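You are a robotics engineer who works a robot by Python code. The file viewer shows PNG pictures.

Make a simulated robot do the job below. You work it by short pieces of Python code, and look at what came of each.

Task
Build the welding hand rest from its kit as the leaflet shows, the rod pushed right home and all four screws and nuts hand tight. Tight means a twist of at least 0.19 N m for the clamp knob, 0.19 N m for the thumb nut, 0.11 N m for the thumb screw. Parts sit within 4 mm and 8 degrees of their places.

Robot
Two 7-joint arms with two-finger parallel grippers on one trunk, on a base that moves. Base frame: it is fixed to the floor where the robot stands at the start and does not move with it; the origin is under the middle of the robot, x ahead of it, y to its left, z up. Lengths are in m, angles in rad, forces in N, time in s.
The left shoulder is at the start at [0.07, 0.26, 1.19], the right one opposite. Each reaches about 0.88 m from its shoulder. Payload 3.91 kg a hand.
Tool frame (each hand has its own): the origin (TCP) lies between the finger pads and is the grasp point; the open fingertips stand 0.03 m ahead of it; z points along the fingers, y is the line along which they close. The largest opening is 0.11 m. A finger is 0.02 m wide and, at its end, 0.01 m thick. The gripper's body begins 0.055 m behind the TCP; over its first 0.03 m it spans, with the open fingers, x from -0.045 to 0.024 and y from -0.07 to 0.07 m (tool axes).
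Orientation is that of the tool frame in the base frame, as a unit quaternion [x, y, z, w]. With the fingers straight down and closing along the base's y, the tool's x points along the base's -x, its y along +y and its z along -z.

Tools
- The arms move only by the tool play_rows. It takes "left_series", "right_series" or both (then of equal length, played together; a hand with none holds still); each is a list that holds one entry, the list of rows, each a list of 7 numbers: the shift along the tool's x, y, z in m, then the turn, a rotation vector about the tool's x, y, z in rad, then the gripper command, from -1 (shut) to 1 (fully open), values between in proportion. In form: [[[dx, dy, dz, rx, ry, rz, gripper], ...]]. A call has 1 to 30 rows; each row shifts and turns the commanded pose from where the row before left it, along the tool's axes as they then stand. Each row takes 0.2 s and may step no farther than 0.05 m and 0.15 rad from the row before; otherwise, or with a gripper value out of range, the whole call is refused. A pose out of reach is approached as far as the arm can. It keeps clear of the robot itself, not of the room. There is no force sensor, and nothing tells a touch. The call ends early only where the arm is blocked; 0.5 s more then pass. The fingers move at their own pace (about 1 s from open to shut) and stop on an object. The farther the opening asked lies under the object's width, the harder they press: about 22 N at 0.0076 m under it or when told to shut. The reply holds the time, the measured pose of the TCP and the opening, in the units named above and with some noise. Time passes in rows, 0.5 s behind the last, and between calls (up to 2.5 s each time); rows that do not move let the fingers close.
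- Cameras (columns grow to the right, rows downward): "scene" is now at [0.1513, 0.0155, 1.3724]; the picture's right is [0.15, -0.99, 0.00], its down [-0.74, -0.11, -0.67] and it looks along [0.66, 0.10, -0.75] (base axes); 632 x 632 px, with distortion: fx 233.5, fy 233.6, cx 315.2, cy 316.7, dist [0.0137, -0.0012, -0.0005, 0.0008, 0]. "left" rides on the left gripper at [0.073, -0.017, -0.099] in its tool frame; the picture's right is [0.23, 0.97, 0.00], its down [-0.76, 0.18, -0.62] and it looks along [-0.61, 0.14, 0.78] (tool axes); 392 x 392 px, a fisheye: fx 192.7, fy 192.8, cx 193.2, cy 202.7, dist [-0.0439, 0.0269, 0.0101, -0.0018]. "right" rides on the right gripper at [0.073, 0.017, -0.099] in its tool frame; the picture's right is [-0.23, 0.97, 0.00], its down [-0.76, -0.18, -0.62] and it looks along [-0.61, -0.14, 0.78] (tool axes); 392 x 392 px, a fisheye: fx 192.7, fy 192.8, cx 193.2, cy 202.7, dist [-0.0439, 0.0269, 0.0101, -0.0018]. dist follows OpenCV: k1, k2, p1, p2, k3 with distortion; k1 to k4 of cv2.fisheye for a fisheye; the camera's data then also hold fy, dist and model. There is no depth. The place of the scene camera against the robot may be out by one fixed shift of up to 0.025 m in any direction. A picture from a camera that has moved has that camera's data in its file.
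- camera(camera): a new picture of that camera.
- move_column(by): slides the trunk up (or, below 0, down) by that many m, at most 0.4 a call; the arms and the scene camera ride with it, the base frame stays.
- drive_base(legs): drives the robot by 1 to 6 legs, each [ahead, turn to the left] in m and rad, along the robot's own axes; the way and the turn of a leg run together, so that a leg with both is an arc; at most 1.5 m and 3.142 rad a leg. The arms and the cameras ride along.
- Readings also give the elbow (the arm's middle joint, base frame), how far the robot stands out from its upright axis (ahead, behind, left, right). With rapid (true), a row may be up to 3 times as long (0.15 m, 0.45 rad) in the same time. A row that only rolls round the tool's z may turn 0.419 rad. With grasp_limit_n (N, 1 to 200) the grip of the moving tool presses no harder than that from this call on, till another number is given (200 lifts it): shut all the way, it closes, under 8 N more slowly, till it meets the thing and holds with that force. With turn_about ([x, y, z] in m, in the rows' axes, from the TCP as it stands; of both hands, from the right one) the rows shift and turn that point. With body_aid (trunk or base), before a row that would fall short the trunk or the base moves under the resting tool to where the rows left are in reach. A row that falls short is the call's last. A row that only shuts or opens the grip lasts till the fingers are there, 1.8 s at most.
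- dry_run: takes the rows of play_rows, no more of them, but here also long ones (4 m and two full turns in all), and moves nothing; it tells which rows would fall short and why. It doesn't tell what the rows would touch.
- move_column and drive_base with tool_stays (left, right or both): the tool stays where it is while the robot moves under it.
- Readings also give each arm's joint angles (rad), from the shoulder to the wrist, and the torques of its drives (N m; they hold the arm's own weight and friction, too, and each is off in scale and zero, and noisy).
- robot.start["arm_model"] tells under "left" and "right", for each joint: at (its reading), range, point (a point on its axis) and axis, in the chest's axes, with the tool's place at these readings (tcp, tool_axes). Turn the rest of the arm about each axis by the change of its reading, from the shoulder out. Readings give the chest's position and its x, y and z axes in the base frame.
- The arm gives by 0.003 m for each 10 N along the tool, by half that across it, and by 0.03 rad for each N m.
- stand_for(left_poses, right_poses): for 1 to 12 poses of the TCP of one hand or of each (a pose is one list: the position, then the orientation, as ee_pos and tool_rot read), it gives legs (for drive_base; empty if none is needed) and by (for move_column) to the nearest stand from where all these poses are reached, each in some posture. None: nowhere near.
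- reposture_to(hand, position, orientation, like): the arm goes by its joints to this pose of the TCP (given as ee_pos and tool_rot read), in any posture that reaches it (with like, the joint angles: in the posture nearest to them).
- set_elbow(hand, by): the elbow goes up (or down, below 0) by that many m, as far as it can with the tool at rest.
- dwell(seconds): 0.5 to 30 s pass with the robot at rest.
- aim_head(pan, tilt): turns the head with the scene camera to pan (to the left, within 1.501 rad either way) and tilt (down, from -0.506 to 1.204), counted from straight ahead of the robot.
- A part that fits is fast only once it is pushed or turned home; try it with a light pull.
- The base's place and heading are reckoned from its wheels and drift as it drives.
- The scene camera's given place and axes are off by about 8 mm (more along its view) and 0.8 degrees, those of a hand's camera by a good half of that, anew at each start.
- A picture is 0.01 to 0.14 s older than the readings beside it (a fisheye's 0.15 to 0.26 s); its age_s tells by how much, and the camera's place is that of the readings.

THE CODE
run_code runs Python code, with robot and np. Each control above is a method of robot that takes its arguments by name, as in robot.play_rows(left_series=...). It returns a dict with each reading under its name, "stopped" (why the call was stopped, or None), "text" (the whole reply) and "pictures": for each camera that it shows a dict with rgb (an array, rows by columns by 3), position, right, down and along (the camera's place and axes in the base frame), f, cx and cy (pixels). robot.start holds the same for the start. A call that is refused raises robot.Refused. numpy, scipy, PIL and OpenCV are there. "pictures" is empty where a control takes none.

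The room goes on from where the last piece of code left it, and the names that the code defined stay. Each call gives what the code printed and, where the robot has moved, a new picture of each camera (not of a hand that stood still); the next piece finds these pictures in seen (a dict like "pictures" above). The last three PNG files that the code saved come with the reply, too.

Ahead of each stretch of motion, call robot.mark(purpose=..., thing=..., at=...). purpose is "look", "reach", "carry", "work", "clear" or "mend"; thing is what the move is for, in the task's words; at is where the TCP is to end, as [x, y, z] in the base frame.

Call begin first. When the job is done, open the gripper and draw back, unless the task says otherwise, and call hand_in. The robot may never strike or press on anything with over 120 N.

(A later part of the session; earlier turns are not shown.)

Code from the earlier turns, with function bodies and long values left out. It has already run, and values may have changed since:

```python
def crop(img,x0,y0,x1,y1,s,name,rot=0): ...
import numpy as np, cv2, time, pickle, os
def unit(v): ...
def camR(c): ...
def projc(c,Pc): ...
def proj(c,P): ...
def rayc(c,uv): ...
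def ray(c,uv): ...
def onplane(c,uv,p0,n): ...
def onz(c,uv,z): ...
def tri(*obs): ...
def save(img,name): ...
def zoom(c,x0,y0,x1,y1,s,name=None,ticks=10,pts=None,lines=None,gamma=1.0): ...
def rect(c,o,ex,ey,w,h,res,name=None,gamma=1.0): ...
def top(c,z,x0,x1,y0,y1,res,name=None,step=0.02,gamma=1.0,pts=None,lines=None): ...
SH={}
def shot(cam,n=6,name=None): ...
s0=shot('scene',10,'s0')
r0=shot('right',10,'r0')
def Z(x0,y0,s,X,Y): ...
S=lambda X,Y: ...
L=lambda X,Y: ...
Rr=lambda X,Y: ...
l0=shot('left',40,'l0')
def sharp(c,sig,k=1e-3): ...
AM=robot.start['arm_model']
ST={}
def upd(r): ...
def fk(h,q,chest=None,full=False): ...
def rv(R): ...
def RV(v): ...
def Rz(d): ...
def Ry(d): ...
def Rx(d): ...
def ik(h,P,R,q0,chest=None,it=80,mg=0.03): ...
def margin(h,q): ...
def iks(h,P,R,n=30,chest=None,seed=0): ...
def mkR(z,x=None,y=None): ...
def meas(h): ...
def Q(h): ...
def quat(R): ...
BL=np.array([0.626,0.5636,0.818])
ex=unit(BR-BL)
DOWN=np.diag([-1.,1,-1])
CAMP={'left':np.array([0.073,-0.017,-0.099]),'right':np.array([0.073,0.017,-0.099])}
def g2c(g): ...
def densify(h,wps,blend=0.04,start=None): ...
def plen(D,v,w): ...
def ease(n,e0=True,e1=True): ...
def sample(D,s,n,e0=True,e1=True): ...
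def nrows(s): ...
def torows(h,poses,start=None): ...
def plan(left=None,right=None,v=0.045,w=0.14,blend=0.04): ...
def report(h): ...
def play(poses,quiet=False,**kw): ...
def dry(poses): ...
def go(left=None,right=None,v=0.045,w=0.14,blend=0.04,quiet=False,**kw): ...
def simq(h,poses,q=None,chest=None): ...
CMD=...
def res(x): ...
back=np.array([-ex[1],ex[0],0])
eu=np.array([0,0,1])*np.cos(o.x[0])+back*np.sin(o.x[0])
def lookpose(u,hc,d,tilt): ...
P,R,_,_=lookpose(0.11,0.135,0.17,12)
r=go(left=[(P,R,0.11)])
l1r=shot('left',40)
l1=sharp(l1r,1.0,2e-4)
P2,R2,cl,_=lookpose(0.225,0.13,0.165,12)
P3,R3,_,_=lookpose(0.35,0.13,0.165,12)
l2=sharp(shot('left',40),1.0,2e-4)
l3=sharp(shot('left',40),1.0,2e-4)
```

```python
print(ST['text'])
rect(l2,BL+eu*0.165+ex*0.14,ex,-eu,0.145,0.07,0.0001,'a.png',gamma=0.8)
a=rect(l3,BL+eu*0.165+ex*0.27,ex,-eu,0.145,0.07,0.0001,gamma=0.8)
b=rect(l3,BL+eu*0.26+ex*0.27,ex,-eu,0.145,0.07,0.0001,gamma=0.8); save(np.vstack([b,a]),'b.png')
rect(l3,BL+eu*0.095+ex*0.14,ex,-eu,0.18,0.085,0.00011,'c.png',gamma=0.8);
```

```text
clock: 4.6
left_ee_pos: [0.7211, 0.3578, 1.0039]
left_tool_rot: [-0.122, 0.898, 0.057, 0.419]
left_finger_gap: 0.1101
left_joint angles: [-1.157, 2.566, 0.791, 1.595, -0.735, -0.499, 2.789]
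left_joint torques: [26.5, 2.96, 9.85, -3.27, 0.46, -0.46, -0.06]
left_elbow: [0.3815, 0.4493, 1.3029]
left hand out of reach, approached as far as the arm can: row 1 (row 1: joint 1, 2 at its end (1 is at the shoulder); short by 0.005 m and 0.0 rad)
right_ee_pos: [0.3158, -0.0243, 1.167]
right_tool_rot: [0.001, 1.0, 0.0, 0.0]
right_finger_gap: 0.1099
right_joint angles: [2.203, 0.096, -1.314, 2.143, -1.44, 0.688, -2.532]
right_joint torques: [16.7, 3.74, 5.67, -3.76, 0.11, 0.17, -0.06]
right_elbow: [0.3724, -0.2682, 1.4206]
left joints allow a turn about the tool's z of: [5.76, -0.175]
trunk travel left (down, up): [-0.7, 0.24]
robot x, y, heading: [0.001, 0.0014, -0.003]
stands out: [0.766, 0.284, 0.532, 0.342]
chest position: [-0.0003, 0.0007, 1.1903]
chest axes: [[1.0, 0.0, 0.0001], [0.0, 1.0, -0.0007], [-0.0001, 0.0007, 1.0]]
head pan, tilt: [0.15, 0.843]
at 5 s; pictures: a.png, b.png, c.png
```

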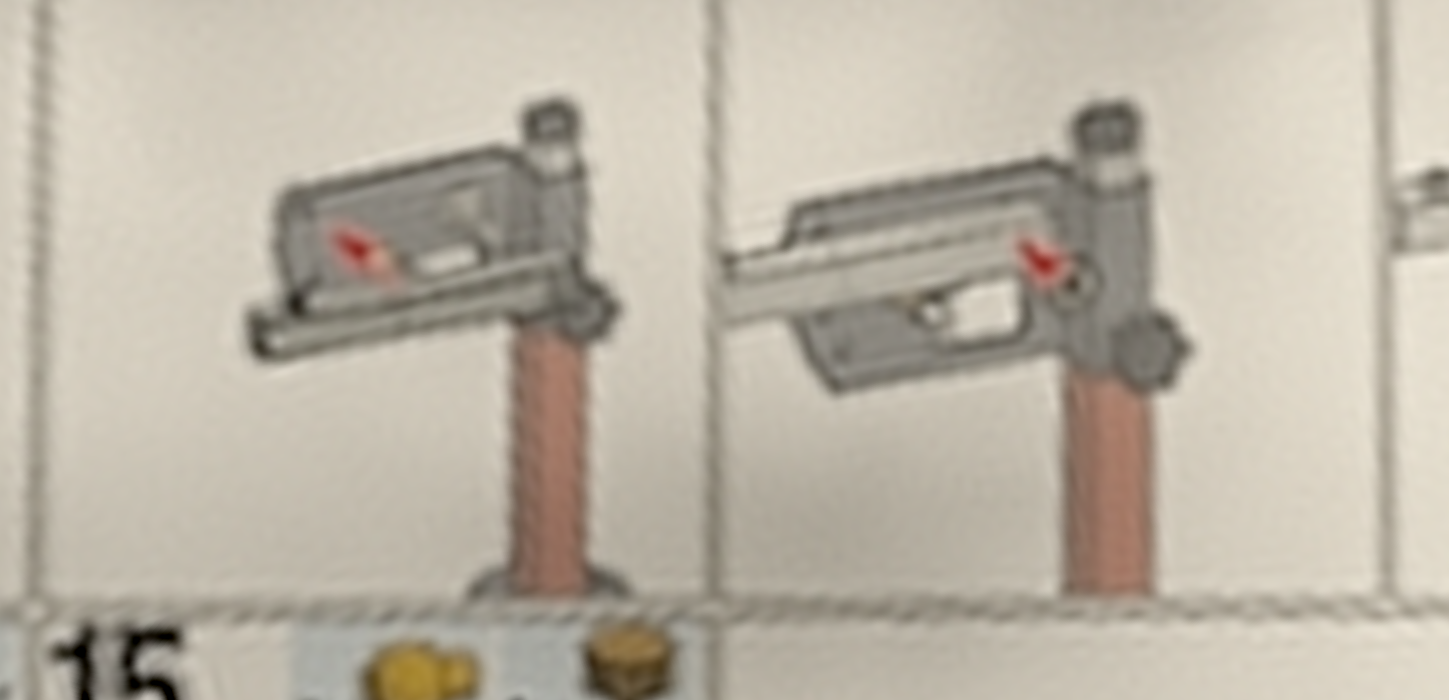

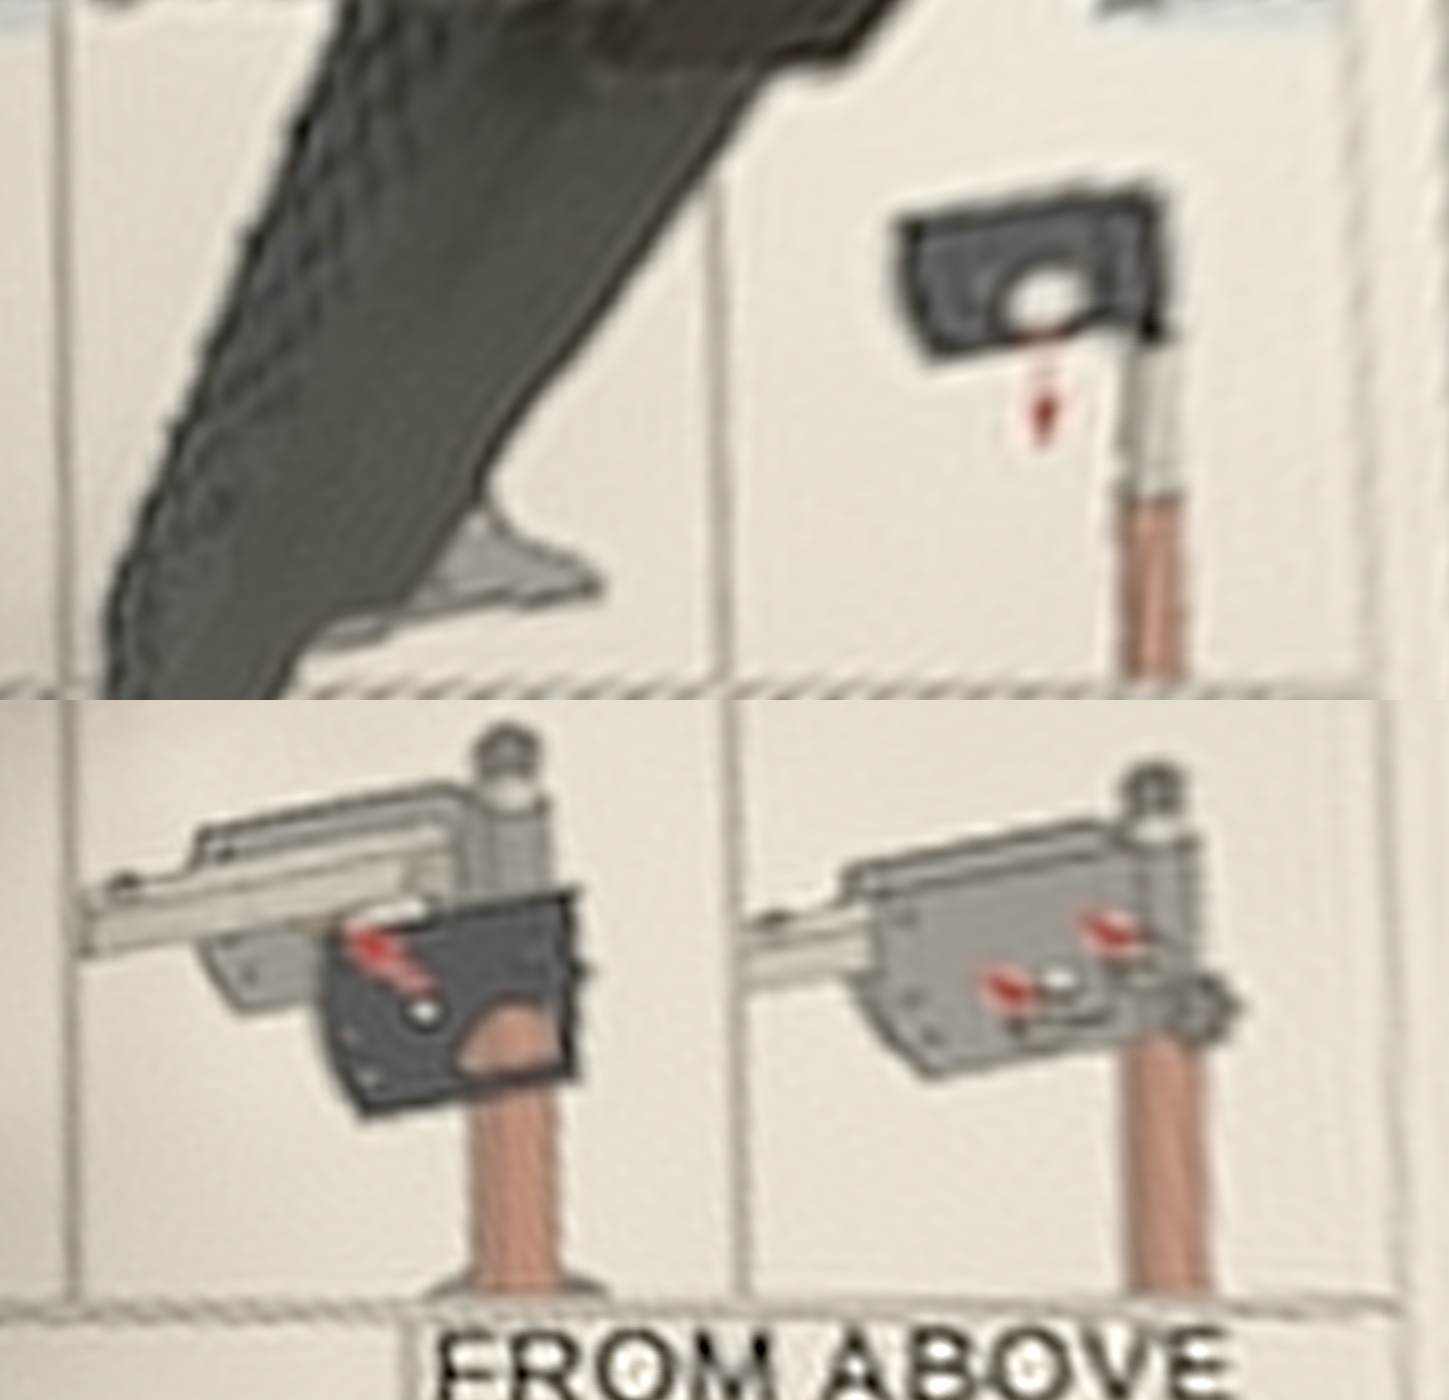

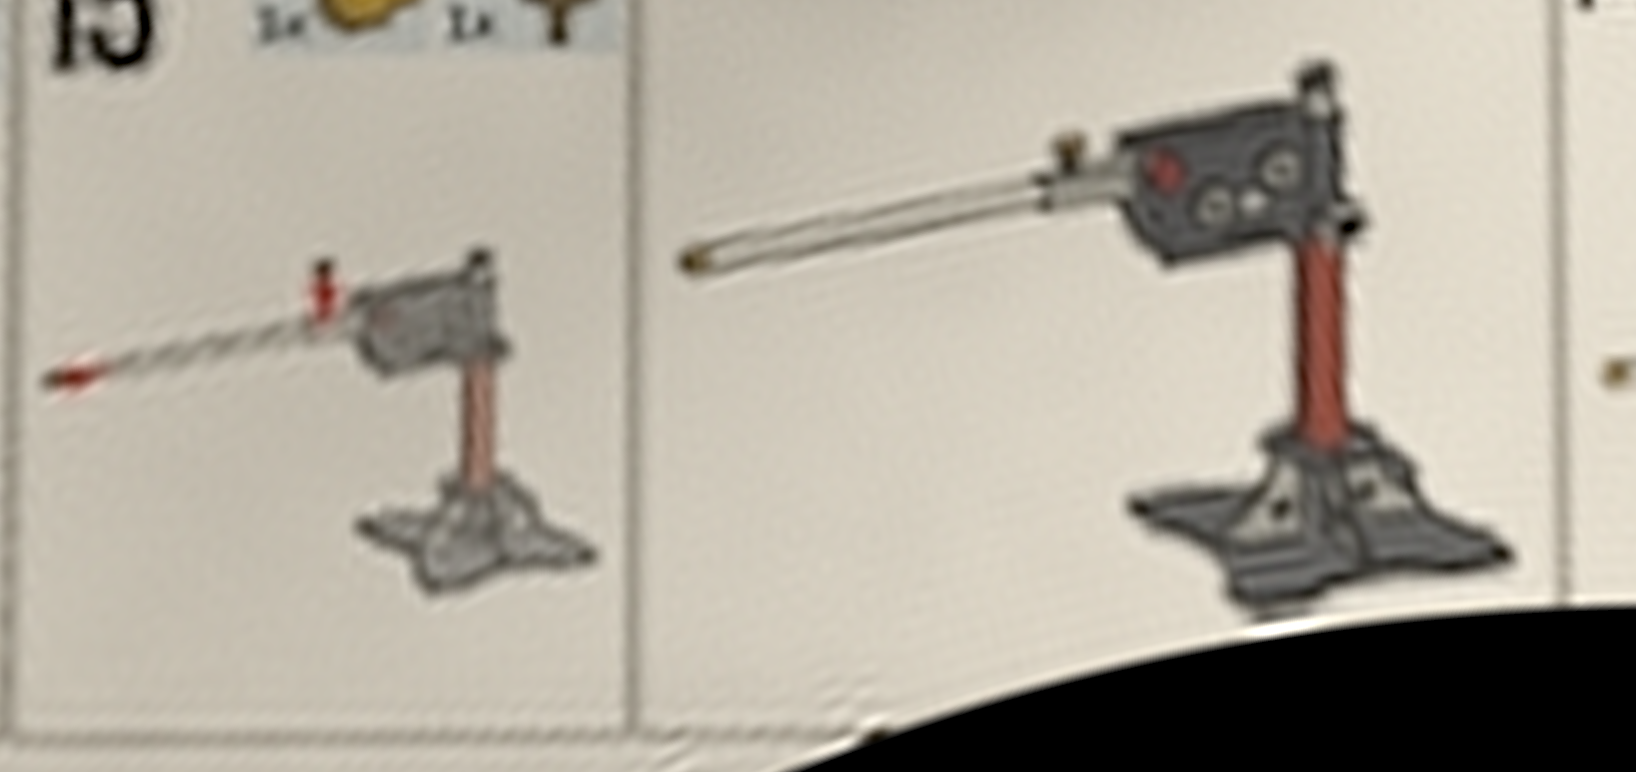

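```python
CMD['left']=(meas('left')[0],R3,0.11)
def CH(x=0,y=0,yaw=0,z=1.19): return (np.array([x,y,z],float),Rz(yaw))
# zero posture
for h in('left','right'):
    P_,R_,pts,axs=fk(h,np.zeros(7),CH(z=0),True); print(h,P_,'\n',R_,'\n',np.c_[pts,axs])
def TD(az,tilt=0):
    # tool down, tool x (camera side) toward azimuth az
    return mkR([0,0,-1],x=[np.cos(np.radians(az)),np.sin(np.radians(az)),0])
for zc in (1.19,1.32):
  for h,P_ in(('left',[0.39,0.36,0.89]),('left',[0.565,-0.03,0.89]),('right',[0.565,-0.03,0.89])):
    so=iks(h,P_,TD(0),40,CH(z=zc))
    print(zc,h,P_,len(so))
    so.sort(key=lambda q:fk(h,q,CH(z=zc),True)[2][3][2])
    for q in so[::max(1,len(so)//6)]: print('   ',q,'m %.2f'%margin(h,q)[:6].min(),'elbow',fk(h,q,CH(z=zc),True)[2][3])
```

```text
left [ 0.0699  0.2603 -0.878 ] 
 [[-1.     -0.0001  0.0002]
 [-0.0001  1.      0.0004]
 [-0.0002  0.0004 -1.    ]] 
 [[ 0.0698  0.1876  0.0001  0.     -1.     -0.0002]
 [ 0.0698  0.26    0.0001  1.      0.      0.0002]
 [ 0.0698  0.2601 -0.1134 -0.0002 -0.0002  1.    ]
 [ 0.1009  0.2602 -0.3783  0.     -1.     -0.0003]
 [ 0.0699  0.2603 -0.6104  1.      0.0001  0.0003]
 [ 0.0699  0.2603 -0.688   0.0001 -1.     -0.0003]
 [ 0.0699  0.2603 -0.743  -0.0002 -0.0004  1.    ]]
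right [ 0.0699 -0.26   -0.8778] 
 [[-1.     -0.0001  0.0003]
 [-0.0001  1.      0.0003]
 [-0.0003  0.0003 -1.    ]] 
 [[ 0.0698 -0.188   0.0001  0.     -1.     -0.0002]
 [ 0.0697 -0.2603  0.0001 -1.     -0.0001 -0.0003]
 [ 0.0698 -0.2603 -0.1134  0.0002  0.0002 -1.    ]
 [ 0.1009 -0.2602 -0.3783  0.     -1.     -0.0003]
 [ 0.07   -0.2602 -0.6103 -1.     -0.     -0.0003]
 [ 0.07   -0.2602 -0.6878  0.0001 -1.     -0.0003]
 [ 0.07   -0.2601 -0.7428  0.0003  0.0003 -1.    ]]
1.19 left [0.39, 0.36, 0.89] 21
    [ 1.6066  1.0288 -1.7658  2.2567 -1.4315 -0.0891 -0.351 ] m 0.03 elbow [0.2911 0.5685 1.1921]
    [ 1.7729 -0.3714  2.0092  2.2606  1.17   -0.0782 -0.2608] m 0.03 elbow [0.4279 0.1489 1.25  ]
    [ 2.071   0.8521 -2.5072  2.2628 -0.9492 -0.071  -0.3377] m 0.06 elbow [0.3125 0.5327 1.2944]
    [-0.9815  2.394   0.4353  2.2644 -0.768  -0.0664 -0.3318] m 0.17 elbow [0.3235 0.5076 1.3261]
    [ 2.0699 -0.1339  2.5044  2.2657  0.6124 -0.063  -0.2792] m 0.06 elbow [0.4132 0.2278 1.3489]
    [ 2.0842 -0.114   2.5332  2.2659  0.5761 -0.0624 -0.2806] m 0.03 elbow [0.4115 0.2346 1.3536]
    [-0.9187  2.5356  0.2296  2.2658 -0.5451 -0.0619 -0.3238] m 0.03 elbow [0.3385 0.4696 1.3574]
1.19 left [0.565, -0.03, 0.89] 3
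    [ 1.5718 -0.1706 -1.7319  0.9917 -1.4361  0.0891 -0.4025] m 0.03 elbow [0.4375 0.1656 1.1856]
    [ 1.7594 -0.213  -2.1467  1.1517 -1.0649  0.4103 -0.1537] m 0.19 elbow [0.4309 0.1546 1.2419]
    [ 1.9256 -0.3222 -2.5356  1.2709 -0.5655  0.5958  0.1737] m 0.03 elbow [0.41   0.1234 1.289 ]
1.19 right [0.565, -0.03, 0.89] 3
    [ 1.583   0.004  -1.7352  1.2128 -1.4211  0.0689 -0.3577] m 0.04 elbow [ 0.4483 -0.2313  1.1896]
    [ 1.7639 -0.0459 -2.1048  1.3207 -1.085   0.3166 -0.1781] m 0.36 elbow [ 0.4426 -0.2164  1.2469]
    [ 1.9533 -0.1882 -2.5356  1.4194 -0.5682  0.5047  0.1152] m 0.03 elbow [ 0.4211 -0.1723  1.304 ]
1.32 left [0.39, 0.36, 0.89] 13
    [ 0.9737  0.9759 -1.3562  1.9953 -1.4347 -0.4133 -0.6162] m 0.03 elbow [0.2696 0.5565 1.1924]
    [ 0.9786  0.9765 -1.3636  1.9956 -1.4307 -0.4122 -0.6156] m 0.04 elbow [0.27   0.5566 1.1932]
    [ 1.4185 -0.3713  2.0308  2.0178  1.1563 -0.345  -0.036 ] m 0.03 elbow [0.4262 0.1487 1.2515]
    [ 1.403   0.9458 -2.0088  2.0224 -1.0825 -0.3295 -0.5548] m 0.38 elbow [0.3083 0.5505 1.2665]
    [ 1.6972  0.7806 -2.5336  2.0417 -0.7255 -0.2696 -0.4775] m 0.03 elbow [0.3521 0.5137 1.3304]
    [ 1.683  -0.152   2.5039  2.0439  0.6776 -0.2635 -0.1387] m 0.06 elbow [0.4471 0.221  1.3376]
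    [ 1.6978 -0.1314  2.5356  2.0453  0.6418 -0.2592 -0.147 ] m 0.03 elbow [0.4475 0.228  1.3426]
1.32 left [0.565, -0.03, 0.89] 11
    [ 0.6356 -0.3301 -0.5386  1.0552  0.4132 -1.7735 -2.9289] m 0.07 elbow [0.3008 0.1224 1.052 ]
    [ 0.6401 -0.3322 -0.5513  1.0464  0.4663 -1.7729 -2.9707] m 0.07 elbow [0.3015 0.1214 1.0532]
    [ 0.691  -0.3714 -0.6176  0.9287  0.8845 -1.7544  2.9614] m 0.03 elbow [0.3099 0.1061 1.0695]
    [ 0.691  -0.3714 -0.6176  0.9286  0.8846 -1.7544  2.9613] m 0.03 elbow [0.3099 0.1061 1.0695]
    [ 0.691  -0.3714 -0.6177  0.9286  0.8849 -1.7544  2.9611] m 0.03 elbow [0.3099 0.1061 1.0695]
    [ 1.1908 -0.249  -1.3029  0.5421 -1.4167 -0.4907 -0.8689] m 0.05 elbow [0.4066 0.1379 1.1945]
    [ 1.2742 -0.2472 -1.6331  0.6315 -1.3437 -0.1774 -0.7033] m 0.12 elbow [0.4129 0.1375 1.2133]
    [ 1.2957 -0.2477 -1.7104  0.6588 -1.317  -0.1073 -0.6593] m 0.15 elbow [0.4145 0.1375 1.2184]
    [ 1.3122 -0.2485 -1.767   0.6801 -1.2945 -0.057  -0.6254] m 0.15 elbow [0.4156 0.1375 1.2224]
    [ 1.4951 -0.2938 -2.3099  0.9096 -0.929   0.3529 -0.2211] m 0.11 elbow [0.4228 0.1285 1.2724]
    [ 1.5723 -0.343  -2.5356  0.9944 -0.6907  0.4662 -0.0115] m 0.03 elbow [0.4203 0.1161 1.2952]
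1.32 right [0.565, -0.03, 0.89] 10
    [ 0.5795 -0.2204 -0.4979  1.2233  0.3743 -1.8504 -2.9703] m 0.16 elbow [ 0.2931 -0.163   1.0289]
    [ 0.5797 -0.2203 -0.4987  1.2231  0.3765 -1.8504 -2.9719] m 0.16 elbow [ 0.2931 -0.163   1.0289]
    [ 0.6407 -0.2188 -0.6491  1.1306  0.8573 -1.8698  2.9543] m 0.14 elbow [ 0.308  -0.1598  1.0421]
    [ 0.6441 -0.2196 -0.6551  1.1245  0.8789 -1.8711  2.9374] m 0.14 elbow [ 0.3088 -0.1593  1.0429]
    [ 0.6626 -0.2252 -0.6834  1.0899  0.9877 -1.8775  2.8506] m 0.13 elbow [ 0.313  -0.1566  1.0476]
    [ 1.2816 -0.0455 -1.6347  0.924  -1.3549 -0.1996 -0.6135] m 0.11 elbow [ 0.4302 -0.2122  1.2108]
    [ 1.2934 -0.0462 -1.6664  0.9333 -1.339  -0.1736 -0.598 ] m 0.13 elbow [ 0.4311 -0.212   1.2141]
    [ 1.3035 -0.0471 -1.693   0.941  -1.3253 -0.1519 -0.5849] m 0.14 elbow [ 0.4319 -0.2118  1.217 ]
    [ 1.5234 -0.1214 -2.2543  1.1095 -0.9289  0.239  -0.2433] m 0.28 elbow [ 0.4411 -0.1907  1.2829]
    [ 1.6235 -0.2048 -2.5356  1.1821 -0.6442  0.3696 -0.0248] m 0.03 elbow [ 0.4375 -0.1662  1.314 ]
at 5 s; pictures: none, as the robot has not moved
```

```python
def family(h,P_,R_,ch,n=40):
    # ignore the roll's range
    old=AM[h]['range'][6]; AM[h]['range'][6]=[-7,7]
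    try: so=iks(h,P_,R_,n,ch)
    finally: AM[h]['range'][6]=old
    for q in so: q[6]=(q[6]+np.pi)%(2*np.pi)-np.pi
    return so
def showfam(h,P_,R_,ch,n=40,k=4):
    so=family(h,P_,R_,ch,n); so=[q for q in so if q[0]>-0.9 or q[1]<1.5]
    so.sort(key=lambda q:fk(h,q,ch,True)[2][3][2])
    print(h,np.array(P_),len(so))
    for q in so[::max(1,len(so)//k)]: print('   ',np.round(q,2),'m %.2f'%margin(h,q)[:6].min(),'elbow',np.round(fk(h,q,ch,True)[2][3],2))
FWD=mkR([1,0,0],x=[0,0,-1])
for zc in (1.25,1.40):
    print('--- chest',zc)
    for h,P_,R_ in(('left',[0.39,0.36,0.89],DOWN),('left',[0.565,-0.03,0.89],DOWN),('left',[0.53,0.03,1.05],FWD),('left',[0.565,-0.03,1.12],DOWN),('right',[0.565,-0.03,1.12],DOWN),('right',[0.565,-0.03,1.0],FWD)):
        showfam(h,P_,R_,CH(z=zc))
```

```text
--- chest 1.25
left [0.39 0.36 0.89] 7
    [ 1.32  1.02 -1.6   2.16 -1.44 -0.25  2.7 ] m 0.03 elbow [0.29 0.57 1.19]
    [ 1.63 -0.35  2.07  2.17  1.13 -0.21  2.96] m 0.05 elbow [0.43 0.15 1.26]
    [ 1.84  0.87 -2.42  2.17 -0.93 -0.19  2.74] m 0.14 elbow [0.33 0.54 1.3 ]
    [ 1.9   0.82 -2.54  2.18 -0.84 -0.19  2.75] m 0.03 elbow [0.33 0.52 1.31]
    [ 1.89 -0.13  2.52  2.18  0.64 -0.17  2.91] m 0.05 elbow [0.44 0.23 1.34]
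    [ 1.9  -0.12  2.53  2.18  0.63 -0.17  2.91] m 0.04 elbow [0.44 0.23 1.35]
    [ 1.9  -0.12  2.53  2.18  0.62 -0.17  2.91] m 0.04 elbow [0.44 0.23 1.35]
left [ 0.565 -0.03   0.89 ] 10
    [ 0.66 -0.34 -0.41  1.23  0.01 -1.97  0.52] m 0.04 elbow [0.31 0.12 0.99]
    [ 0.66 -0.36 -0.36  1.23 -0.12 -1.97  0.61] m 0.04 elbow [0.31 0.12 0.99]
    [ 0.65 -0.37 -0.31  1.23 -0.22 -1.97  0.68] m 0.03 elbow [0.31 0.11 0.99]
    [ 1.41 -0.19 -1.65  0.85 -1.44 -0.08  2.62] m 0.03 elbow [0.43 0.16 1.19]
    [ 1.64 -0.24 -2.2   1.06 -1.02  0.35  2.95] m 0.16 elbow [0.43 0.15 1.26]
left [0.53 0.03 1.05] 15
    [ 0.09 -0.26 -0.79  2.05  0.91 -0.41 -0.64] m 0.14 elbow [0.13 0.14 0.89]
    [-0.   -0.36 -0.66  2.06  0.72 -0.38 -0.68] m 0.04 elbow [0.09 0.11 0.9 ]
    [-0.01 -0.37 -0.65  2.06  0.71 -0.38 -0.68] m 0.03 elbow [0.09 0.11 0.9 ]
    [-0.01 -0.37 -0.65  2.06  0.71 -0.38 -0.68] m 0.03 elbow [0.09 0.11 0.9 ]
    [-0.01 -0.37 -0.65  2.06  0.71 -0.38 -0.68] m 0.03 elbow [0.09 0.11 0.9 ]
left [ 0.565 -0.03   1.12 ] 3
    [ 1.98 -0.19 -1.88  1.06 -1.44  0.54  2.79] m 0.03 elbow [0.41 0.16 1.39]
    [ 2.07 -0.21 -2.07  1.15 -1.21  0.69  2.93] m 0.20 elbow [0.4  0.16 1.41]
    [ 2.29 -0.3  -2.54  1.33 -0.45  0.9  -2.88] m 0.03 elbow [0.36 0.13 1.46]
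right [ 0.565 -0.03   1.12 ] 2
    [ 2.08 -0.04 -2.03  1.33 -1.23  0.6   2.92] m 0.24 elbow [ 0.41 -0.22  1.42]
    [ 2.31 -0.18 -2.54  1.47 -0.49  0.82 -2.97] m 0.03 elbow [ 0.36 -0.18  1.48]
right [ 0.565 -0.03   1.   ] 18
    [ 0.1  -0.23 -0.69  1.86  0.75 -0.32 -0.43] m 0.17 elbow [ 0.13 -0.15  0.89]
    [ 0.01 -0.37 -0.5   1.88  0.53 -0.27 -0.52] m 0.03 elbow [ 0.1  -0.11  0.9 ]
    [ 0.01 -0.37 -0.5   1.88  0.53 -0.27 -0.52] m 0.03 elbow [ 0.1  -0.11  0.9 ]
    [ 0.52  0.05 -1.32  1.79  1.42 -0.56 -0.19] m 0.04 elbow [ 0.26 -0.25  0.92]
    [ 1.26  0.13 -1.84  1.84 -0.98 -1.98  2.8 ] m 0.03 elbow [ 0.43 -0.28  1.13]
--- chest 1.4
left [0.39 0.36 0.89] 19
    [ 0.05 -0.11  0.52  1.85 -0.42 -1.87 -0.11] m 0.14 elbow [0.12 0.23 1.02]
    [ 0.28 -0.27  0.99  1.78 -1.23 -1.97  0.24] m 0.03 elbow [0.19 0.18 1.05]
    [ 0.58  0.86 -0.97  1.75 -1.43 -0.61  2.23] m 0.03 elbow [0.23 0.53 1.19]
    [ 0.68  0.89 -1.15  1.77 -1.34 -0.56  2.26] m 0.13 elbow [0.24 0.54 1.21]
    [ 1.37  0.81 -2.3   1.83 -0.74 -0.33  2.5 ] m 0.27 elbow [0.34 0.52 1.33]
left [ 0.565 -0.03   0.89 ] 8
    [ 0.64 -0.32 -0.41  0.81 -0.16 -1.51  0.68] m 0.09 elbow [0.3  0.13 1.13]
    [ 0.62 -0.37 -0.43  0.79  0.28 -1.5   0.28] m 0.04 elbow [0.3  0.11 1.13]
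    [ 0.62 -0.37 -0.43  0.78  0.32 -1.49  0.24] m 0.03 elbow [0.3  0.11 1.13]
    [ 0.62 -0.37 -0.43  0.78  0.32 -1.49  0.24] m 0.03 elbow [0.3  0.11 1.13]
left [0.53 0.03 1.05] 20
    [ 0.05 -0.08 -0.85  1.67  0.86 -0.12 -0.16] m 0.32 elbow [0.11 0.21 1.03]
    [-0.15 -0.36 -0.41  1.71  0.35  0.01 -0.41] m 0.04 elbow [0.04 0.12 1.05]
    [-0.16 -0.37 -0.39  1.71  0.32  0.01 -0.42] m 0.03 elbow [0.04 0.11 1.05]
    [ 0.42  0.08 -1.47  1.57  1.44 -0.42  0.09] m 0.03 elbow [0.23 0.26 1.05]
left [ 0.565 -0.03   1.12 ] 3
    [ 1.62 -0.17 -1.75  1.02 -1.44  0.14  2.77] m 0.03 elbow [0.44 0.17 1.41]
    [ 1.79 -0.2  -2.11  1.16 -1.11  0.42  2.98] m 0.20 elbow [0.43 0.16 1.46]
    [ 1.97 -0.32 -2.54  1.29 -0.55  0.62 -2.95] m 0.03 elbow [0.41 0.12 1.52]
right [ 0.565 -0.03   1.12 ] 3
    [ 1.62  0.01 -1.73  1.23 -1.44  0.1   2.8 ] m 0.03 elbow [ 0.45 -0.23  1.41]
    [ 1.79 -0.04 -2.07  1.33 -1.12  0.33  2.96] m 0.35 elbow [ 0.44 -0.22  1.47]
    [ 2.   -0.19 -2.54  1.44 -0.56  0.53 -3.01] m 0.03 elbow [ 0.42 -0.17  1.53]
right [ 0.565 -0.03   1.   ] 17
    [ 0.05 -0.18 -0.63  1.43  0.64  0.06 -0.1 ] m 0.22 elbow [ 0.11 -0.17  1.03]
    [-0.02 -0.3  -0.41  1.46  0.41  0.13 -0.25] m 0.10 elbow [ 0.09 -0.14  1.04]
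    [-0.03 -0.33 -0.36  1.46  0.36  0.14 -0.29] m 0.07 elbow [ 0.09 -0.13  1.04]
    [-0.05 -0.37 -0.29  1.46  0.27  0.15 -0.34] m 0.03 elbow [ 0.08 -0.11  1.05]
    [ 1.26 -0.14 -2.54  1.46 -0.29 -1.81  2.81] m 0.03 elbow [ 0.42 -0.19  1.26]
at 5 s; pictures: none, as the robot has not moved
```

```python
lib6=r'''
def jac(h,q,ch):
    p,Rt,pts,axs=fk(h,q,ch,True)
    return np.vstack([np.cross(axs,p-pts).T,0.3*axs.T])
def bestq(h,P,R,q0,ch,roll=True,n=14):
    """best-margin posture near q0's branch"""
    old=AM[h]['range'][6]
    if not roll: AM[h]['range'][6]=[-9,9]
    try:
        q,e=ik(h,np.array(P,float),R,q0,ch,60,mg=0.0)
        if e>1e-3: return q,-e
        m=margin(h,q).min(); step=0.2
        for i in range(n):
            nv=np.linalg.svd(jac(h,q,ch))[2][-1]; ok=False
            for sg in(1,-1):
                q2,e=ik(h,np.array(P,float),R,q+sg*step*nv,ch,15,mg=0.0)
                m2=margin(h,q2).min()
                if e<1e-3 and m2>m+1e-4: q,m,ok=q2,m2,True; break
            if not ok:
                step/=2
                if step<0.04: break
        return q,m
    finally: AM[h]['range'][6]=old
'''
exec(lib6)
qlow=np.array([0.3,0.1,0,1.4,0,-1.6,0]); qhigh=np.array([1.4,0.5,-2.0,1.6,-1.0,-0.1,0])
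ys=np.arange(-0.05,0.61,0.1)
for zc,zt,q0,nm in((1.42,0.87,qlow,'low'),(1.42,0.97,qlow,'low'),(1.42,0.87,qhigh,'high'),(1.30,0.87,qhigh,'high'),(1.42,1.12,qhigh,'high')):
    print(nm,'chest',zc,'tcp z',zt,'y:',ys)
    for x in(0.25,0.35,0.45,0.55,0.65):
        row=[bestq('left',[x,y,zt],DOWN,q0,CH(z=zc),False) for y in ys]
        print(' x',x,' '.join('%5.2f(%5.2f)'%(m,(q[6]+np.pi)%(2*np.pi)-np.pi) if m>=0 else '     -      ' for q,m in row))
```

```text
low chest 1.42 tcp z 0.87 y: [-0.05  0.05  0.15  0.25  0.35  0.45  0.55]
 x 0.25  0.28( 1.08)  0.28( 0.84)  0.32( 0.55)  0.35( 0.06)  0.32(-0.59)  0.28(-0.91)  0.28(-1.01)
 x 0.35  0.26( 0.63)  0.28( 0.67)  0.27( 0.38)  0.28( 0.03)  0.27(-0.32)  0.28(-0.61)  0.31(-0.77)
 x 0.45  0.20( 2.02)  0.29( 0.29)  0.30( 0.28)  0.29( 0.02)  0.30(-0.23)  0.33(-0.47)  0.47( 0.24)
 x 0.55  0.08( 1.11)  0.33( 1.71)  0.41( 1.21)  0.47( 0.89)  0.50( 0.68)  0.59( 0.47)  0.64(-0.22)
 x 0.65      -            -        0.15( 0.19)  0.42( 0.22)  0.30(-0.15)      -            -      
low chest 1.42 tcp z 0.97 y: [-0.05  0.05  0.15  0.25  0.35  0.45  0.55]
 x 0.25      -            -            -        0.01(-0.01)  0.01(-0.39)      -            -      
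 x 0.35  0.01( 0.83)      -            -            -            -            -        0.00(-0.80)
 x 0.45  0.11( 0.69)  0.03( 0.49)      -            -            -        0.02(-0.47)  0.09(-0.65)
 x 0.55  0.06( 0.68)  0.17( 0.43)  0.11( 0.23)  0.09( 0.02)  0.11(-0.19)  0.16(-0.40)  0.32( 0.40)
 x 0.65      -        0.21( 1.07)  0.38( 1.22)  0.44( 0.92)  0.48( 0.74)  0.53( 0.31)      -      
high chest 1.42 tcp z 0.87 y: [-0.05  0.05  0.15  0.25  0.35  0.45  0.55]
 x 0.25  0.18(-2.89)  0.36(-2.83)  0.39(-3.03)  0.45( 2.82)  0.48( 2.29)  0.61( 1.92)  0.81( 1.74)
 x 0.35  0.24( 3.04)  0.43(-3.12)  0.47( 2.99)  0.53( 2.71)  0.62( 2.39)  0.69( 2.08)  0.74( 1.83)
 x 0.45  0.22( 2.52)  0.44( 2.84)  0.51( 2.76)  0.54( 2.56)  0.59( 2.31)  0.63( 2.05)  0.67( 1.81)
 x 0.55  0.08( 1.09)  0.31( 2.21)  0.51( 2.51)  0.55( 2.36)  0.57( 2.16)  0.59( 1.92)  0.39( 1.78)
 x 0.65      -            -            -            -            -            -            -      
high chest 1.3 tcp z 0.87 y: [-0.05  0.05  0.15  0.25  0.35  0.45  0.55]
 x 0.25  0.09(-2.47)  0.25(-2.39)  0.12(-2.50)  0.06(-2.91)  0.10( 2.79)  0.26( 2.26)  0.50( 1.90)
 x 0.35  0.20(-2.82)  0.39(-2.78)  0.38(-2.93)  0.32( 3.06)  0.36( 2.68)  0.46( 2.31)  0.49( 1.96)
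 x 0.45  0.23( 3.10)  0.44(-3.11)  0.43( 3.04)  0.43( 2.82)  0.45( 2.55)  0.47( 2.24)  0.49( 1.94)
 x 0.55  0.12( 2.52)  0.39( 2.83)  0.45( 2.76)  0.45( 2.60)  0.46( 2.37)  0.46( 2.12)  0.47( 1.82)
 x 0.65      -        0.00( 2.63)  0.39( 2.37)  0.42( 2.28)  0.42( 2.07)  0.27( 1.82)      -      
high chest 1.42 tcp z 1.12 y: [-0.05  0.05  0.15  0.25  0.35  0.45  0.55]
 x 0.25  0.07(-2.23)  0.05(-2.18)      -            -            -            -        0.28( 2.07)
 x 0.35  0.21(-2.61)  0.31(-2.58)  0.13(-2.72)  0.06(-3.00)  0.10( 2.91)  0.22( 2.49)  0.13( 2.07)
 x 0.45  0.25(-2.97)  0.45(-2.93)  0.43(-3.06)  0.39( 3.00)  0.34( 2.71)  0.30( 2.38)  0.26( 2.03)
 x 0.55  0.18( 2.89)  0.42( 3.02)  0.41( 2.92)  0.38( 2.74)  0.36( 2.50)  0.32( 2.21)  0.30( 1.89)
 x 0.65      -        0.22( 2.64)  0.35( 2.57)  0.36( 2.43)  0.33( 2.21)  0.30( 1.94)      -
at 5 s; pictures: none, as the robot has not moved
```

```python
ch=CH(0,0,-14,1.33)
def azv(az,el=0): return np.array([np.cos(np.radians(az))*np.cos(np.radians(el)),np.sin(np.radians(az))*np.cos(np.radians(el)),np.sin(np.radians(el))])
for nm,P_,az in(('g4 hover',[0.415,0.285,1.0],17),('g4',[0.415,0.285,0.89],17),('g1',[0.38,0.40,0.89],17),('far',[0.595,-0.04,0.88],-5),('right',[0.563,-0.065,0.88],-95),('near',[0.537,-0.033,0.88],175),('left',[0.568,-0.005,0.96],85),('disc',[0.54,0.45,0.85],17)):
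    q0=qhigh.copy(); q0[6]=np.radians(az-17)-0.6
    q,m=bestq('left',P_,TD(az),q0,ch); print(nm,q,round(m,2),fk('left',q,ch,True)[2][3])
for P_,az,el in(([0.43,-0.29,1.04],45,-35),([0.45,-0.30,1.04],40,-35),([0.45,-0.30,1.04],30,-40)):
    R_=mkR(azv(az,el),x=[0,0,-1]); q,m=bestq('right',P_,R_,np.array([0,0.3,0,1.8,0,-0.8,0]),ch); print(q,round(m,2),fk('right',q,ch,True)[2][3],np.array(P_)+R_@CAMP['right'])
zoom(r0,100,170,200,260,9,'a.png'); zoom(sharp(l0,1.1,1e-4),0,150,100,240,10,'b.png');
```

```text
g4 hover [ 1.9201  1.0265 -2.4024  2.3856 -1.0655 -0.2422  0.1908] 0.13 [0.4088 0.4885 1.3819]
g4 [ 1.2723  1.0704 -1.9353  2.1465 -1.0967 -0.4498 -0.0369] 0.37 [0.3964 0.497  1.2588]
g1 [ 0.6036  1.4224 -1.2456  2.1167 -1.066  -0.4226 -0.4695] 0.4 [0.2749 0.5807 1.2659]
far [ 1.4298  0.0536 -2.1006  1.0553 -1.0306  0.1284 -0.3381] 0.44 [0.4913 0.1388 1.2614]
right [ 1.427   0.0211 -2.0784  1.1377 -1.0466  0.0733 -1.8109] 0.42 [0.4878 0.1267 1.261 ]
near [ 1.2676  0.1807 -1.7115  1.2897 -1.2992 -0.2321  2.8263] 0.17 [0.4884 0.1852 1.2133]
left [ 1.645   0.1999 -2.1317  1.483  -1.0319  0.1184  1.4519] 0.43 [0.5077 0.1923 1.3416]
disc [ 1.266   1.1579 -1.9676  1.4305 -0.8854 -0.0319 -0.7431] 0.58 [0.373  0.5204 1.2654]
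[ 0.4779  0.7673 -0.4585  2.1294 -1.0829 -0.3066  1.1839] 0.38 [ 0.0934 -0.552   1.0926] [ 0.331  -0.3649  1.037 ]
[ 0.5097  0.7696 -0.502   2.0961 -1.0261 -0.3665  1.2117] 0.42 [ 0.1003 -0.5535  1.0971] [ 0.3449 -0.366   1.037 ]
[ 0.5989  0.7635 -0.6058  2.1732 -1.0975 -0.5858  1.4802] 0.34 [ 0.1212 -0.5549  1.1086] [ 0.3352 -0.3467  1.0477]
at 5 s; pictures: a.png, b.png
```

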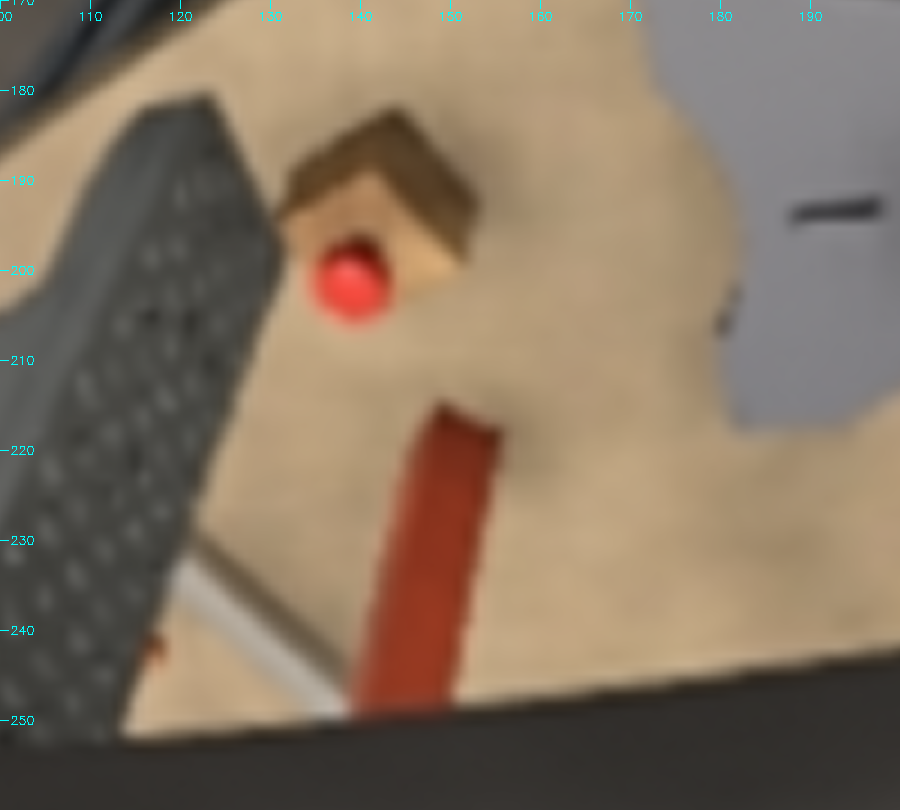

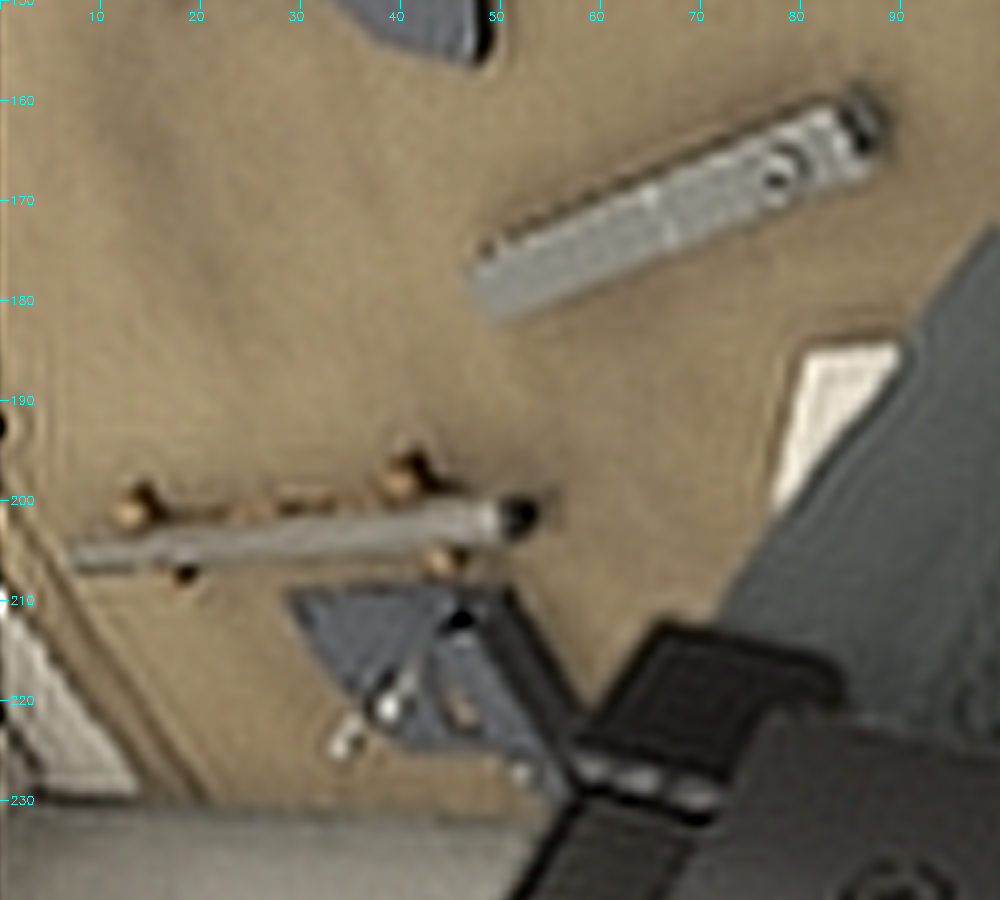

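```python
ch=CH(0,0,-14,1.34)
def jpath(h,q0,q1,ch,n=9):
    for t in np.linspace(0,1,n):
        P_,R_,pts,_=fk(h,q0+(q1-q0)*t,ch,True); print('  t %.2f'%t,'tcp',np.round(P_,3),'z',np.round(R_[:,2],2),'elbow',np.round(pts[3],2),'depth %.2f'%(P_@back))
q0=qhigh.copy(); q0[6]=-0.3
qL,m=bestq('left',[0.40,0.30,1.0],TD(17),q0,ch); print(qL,m); jpath('left',Q('left'),qL,ch)
RW=mkR(azv(40,-35),x=[0,0,-1]); PW=np.array([0.45,-0.30,1.05]); qR,m=bestq('right',PW,RW,np.array([0,0.3,0,1.8,0,-0.8,0]),ch); print(qR,m); jpath('right',Q('right'),qR,ch)
```

```text
[ 1.92    1.0737 -2.4587  2.4072 -1.0424 -0.2948  0.149 ] 0.1060685516257549
  t 0.00 tcp [0.786 0.172 1.155] z [ 0.77  0.02 -0.64] elbow [0.48 0.34 1.45] depth 0.80
  t 0.12 tcp [0.761 0.387 1.238] z [ 0.76  0.31 -0.57] elbow [0.4  0.43 1.52] depth 0.84
  t 0.25 tcp [0.664 0.55  1.244] z [ 0.63  0.48 -0.61] elbow [0.31 0.51 1.53] depth 0.79
  t 0.38 tcp [0.559 0.613 1.166] z [ 0.48  0.46 -0.75] elbow [0.24 0.57 1.49] depth 0.70
  t 0.50 tcp [0.49 0.57 1.06] z [ 0.36  0.27 -0.89] elbow [0.21 0.6  1.41] depth 0.62
  t 0.62 tcp [0.458 0.461 0.983] z [ 0.26  0.02 -0.96] elbow [0.23 0.6  1.34] depth 0.56
  t 0.75 tcp [0.435 0.349 0.958] z [ 0.15 -0.15 -0.98] elbow [0.29 0.58 1.31] depth 0.51
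  t 0.88 tcp [0.413 0.288 0.968] z [ 0.04 -0.16 -0.99] elbow [0.35 0.54 1.32] depth 0.47
  t 1.00 tcp [0.4 0.3 1. ] z [-0. -0. -1.] elbow [0.4  0.5  1.39] depth 0.47
[ 0.5097  0.7696 -0.502   2.0961 -1.0261 -0.3665  1.2117] 0.4171594199052584
  t 0.00 tcp [ 0.3   -0.101  1.317] z [ 0.  0. -1.] elbow [ 0.3  -0.35  1.57] depth 0.26
  t 0.12 tcp [ 0.32  -0.081  1.302] z [-0.05  0.26 -0.96] elbow [ 0.33 -0.39  1.5 ] depth 0.29
  t 0.25 tcp [ 0.344 -0.072  1.291] z [-0.06  0.49 -0.87] elbow [ 0.34 -0.43  1.43] depth 0.31
  t 0.38 tcp [ 0.374 -0.075  1.277] z [-0.01  0.68 -0.74] elbow [ 0.33 -0.46  1.36] depth 0.34
  t 0.50 tcp [ 0.407 -0.093  1.254] z [ 0.09  0.79 -0.61] elbow [ 0.31 -0.49  1.28] depth 0.37
  t 0.62 tcp [ 0.437 -0.127  1.22 ] z [ 0.23  0.83 -0.51] elbow [ 0.27 -0.51  1.22] depth 0.39
  t 0.75 tcp [ 0.459 -0.174  1.172] z [ 0.39  0.79 -0.47] elbow [ 0.22 -0.53  1.17] depth 0.40
  t 0.88 tcp [ 0.464 -0.233  1.113] z [ 0.53  0.68 -0.5 ] elbow [ 0.16 -0.54  1.13] depth 0.39
  t 1.00 tcp [ 0.45 -0.3   1.05] z [ 0.63  0.53 -0.57] elbow [ 0.1  -0.55  1.11] depth 0.35
at 5 s; pictures: none, as the robot has not moved
```

```python
for a,b in(((158,368.5),(196,54)),((175,366.3),(174.3,55)),((190.6,364.5),(152.7,58.5)),((207,363),(132.5,62))): print(tri((s0,a),(l0,b))[0])
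ch=CH(0,0,-14,1.38)
qR,m=bestq('right',PW,RW,np.array([0,0.3,0,1.8,0,-0.8,0]),ch); print(qR,m)
robot.mark(purpose='reach',thing='gusset',at=[0.41,0.29,1.0])
r=upd(robot.move_column(by=0.19)); print(r['stopped'])
r=upd(robot.drive_base(legs=[[0.0,float(np.radians(-14))]])); print(r['stopped'])
robot.mark(purpose='look',thing='base plate and the hidden parts of the kit',at=[float(x) for x in PW])
r=upd(robot.reposture_to(hand='right',position=[float(x) for x in PW],orientation=quat(RW),like=[float(x) for x in qR])); print(r['text'])
CMD['right']=(PW.copy(),RW.copy(),0.11); report('right')
```

```text
[0.3714 0.4084 0.89  ]
[0.3815 0.374  0.8906]
[0.3921 0.3408 0.8909]
[0.4022 0.3067 0.8891]
[ 0.4152  0.7366 -0.4934  2.0201 -0.9495 -0.3676  1.0559] 0.49318050151489246
None
None
clock: 13.7
left_ee_pos: [0.7845, 0.1783, 1.1944]
left_tool_rot: [-0.014, 0.906, 0.007, 0.424]
left_finger_gap: 0.1101
left_joint angles: [-1.157, 2.559, 0.806, 1.597, -0.749, -0.499, 2.784]
left_joint torques: [26.19, 3.24, 10.12, -3.3, 0.38, -0.44, -0.01]
left_elbow: [0.4698, 0.3462, 1.4887]
right_ee_pos: [0.4513, -0.3006, 1.0504]
right_tool_rot: [-0.301, 0.834, 0.16, 0.435]
right_finger_gap: 0.1099
right_joint angles: [0.415, 0.759, -0.503, 2.033, -0.93, -0.363, 1.073]
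right_joint torques: [14.25, 8.52, 6.48, 4.12, 1.54, 0.63, -0.02]
right_elbow: [0.0829, -0.545, 1.127]
trunk travel left (down, up): [-0.888, 0.052]
robot x, y, heading: [0.0002, -0.0029, -0.235]
stands out: [0.766, 0.284, 0.534, 0.593]
chest position: [0.0003, 0.0003, 1.3783]
chest axes: [[0.9719, -0.2353, -0.0002], [0.2353, 0.9719, 0.0], [0.0002, 0.0, 1.0]]
head pan, tilt: [0.15, 0.843]
right P [ 0.4513 -0.3006  1.0504] err mm [ 1.3 -0.6  0.4] rot err deg [ 0.35  0.03 -0.16] gap 0.1099 
   q [ 0.415  0.759 -0.503  2.033 -0.93  -0.363  1.073] tq [14.25  8.52  6.48  4.12  1.54  0.63 -0.02]
at 14 s; pictures: scene, right, left
```

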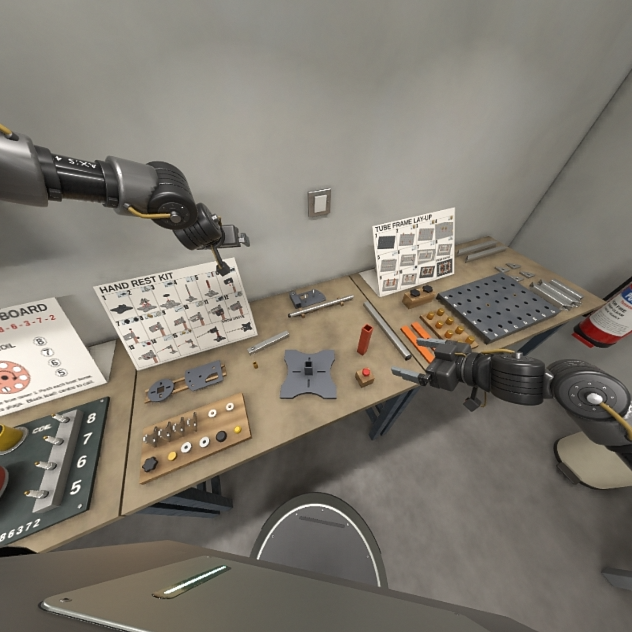

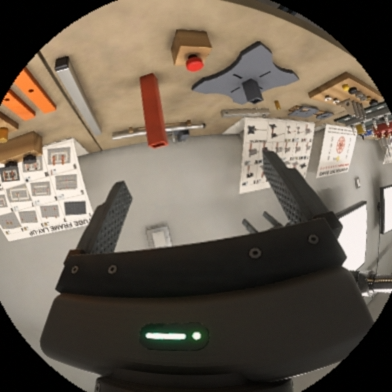

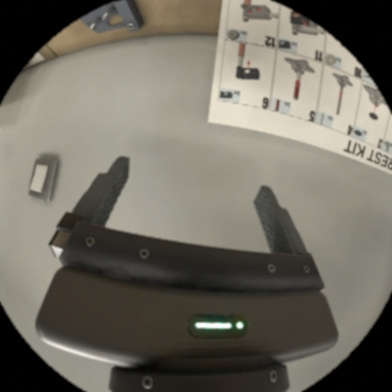

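```python
lib7=r'''
def snap(cam,name=None,n=None):
    n=n or {'left':24,'right':8,'scene':6}[cam]
    c=shot(cam,n)
    if cam=='left': c=sharp(c,1.05,3e-4)
    c['ST']=dict(ST); c['CMD']=dict(CMD); c['epoch']=EPOCH[0]; c['name']=name
    c['nom']={k:np.array(c[k]) for k in('position','right','down','along')}
    if 'applycal' in globals(): applycal(c)
    if name: SH[name]=c
    return c
def repost(h,P,R,q):
    r=upd(robot.reposture_to(hand=h,position=[float(x) for x in P],orientation=quat(R),like=[float(x) for x in q]))
    if r['stopped']: print('STOPPED',r['stopped'],r['text'])
    CMD[h]=(np.array(P,float),R.copy(),CMD[h][2]); report(h); return r
def mark(p,t,at): robot.mark(purpose=p,thing=t,at=[round(float(x),4) for x in at])
def chest(): return (np.array(ST['chest position']),np.array(ST['chest axes']).T)
'''
exec(lib7); EPOCH=[1]
for k in('s0','l0','r0'):
    SH[k]['epoch']=0; SH[k]['ST']=dict(robot.start); SH[k]['name']=k; SH[k]['nom']={a:np.array(SH[k][a]) for a in('position','right','down','along')}
SH['l0']=dict(SH['l0'],rgb=sharp(SH['l0'],1.05,3e-4)['rgb']); l0=SH['l0']
s1=snap('scene','s1'); r1=snap('right','r1'); l4=snap('left','l4')
PH=np.array([0.405,0.307,0.99]); q0=qhigh.copy(); q0[6]=-0.3
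qL,m=bestq('left',PH,TD(17),q0,chest()); print(qL,m)
mark('reach','gusset',PH)
try: repost('left',PH,TD(17),qL)
except robot.Refused as e: print('refused',e)
zoom(s1,230,270,430,410,7,'a.png');
```

```text
[ 1.3785  1.1737 -1.89    2.2845 -1.2299 -0.3757  0.021 ] 0.22881640134982106
left P [0.4063 0.3063 0.9902] err mm [ 1.3 -0.7  0.2] rot err deg [-0.15  0.21  0.02] gap 0.1101 
   q [ 1.443  1.173 -1.955  2.293 -1.21  -0.358  0.026] tq [12.73  2.23  8.86  2.2  -0.04  0.1   0.01]
at 19 s; pictures: scene, left, a.png
```

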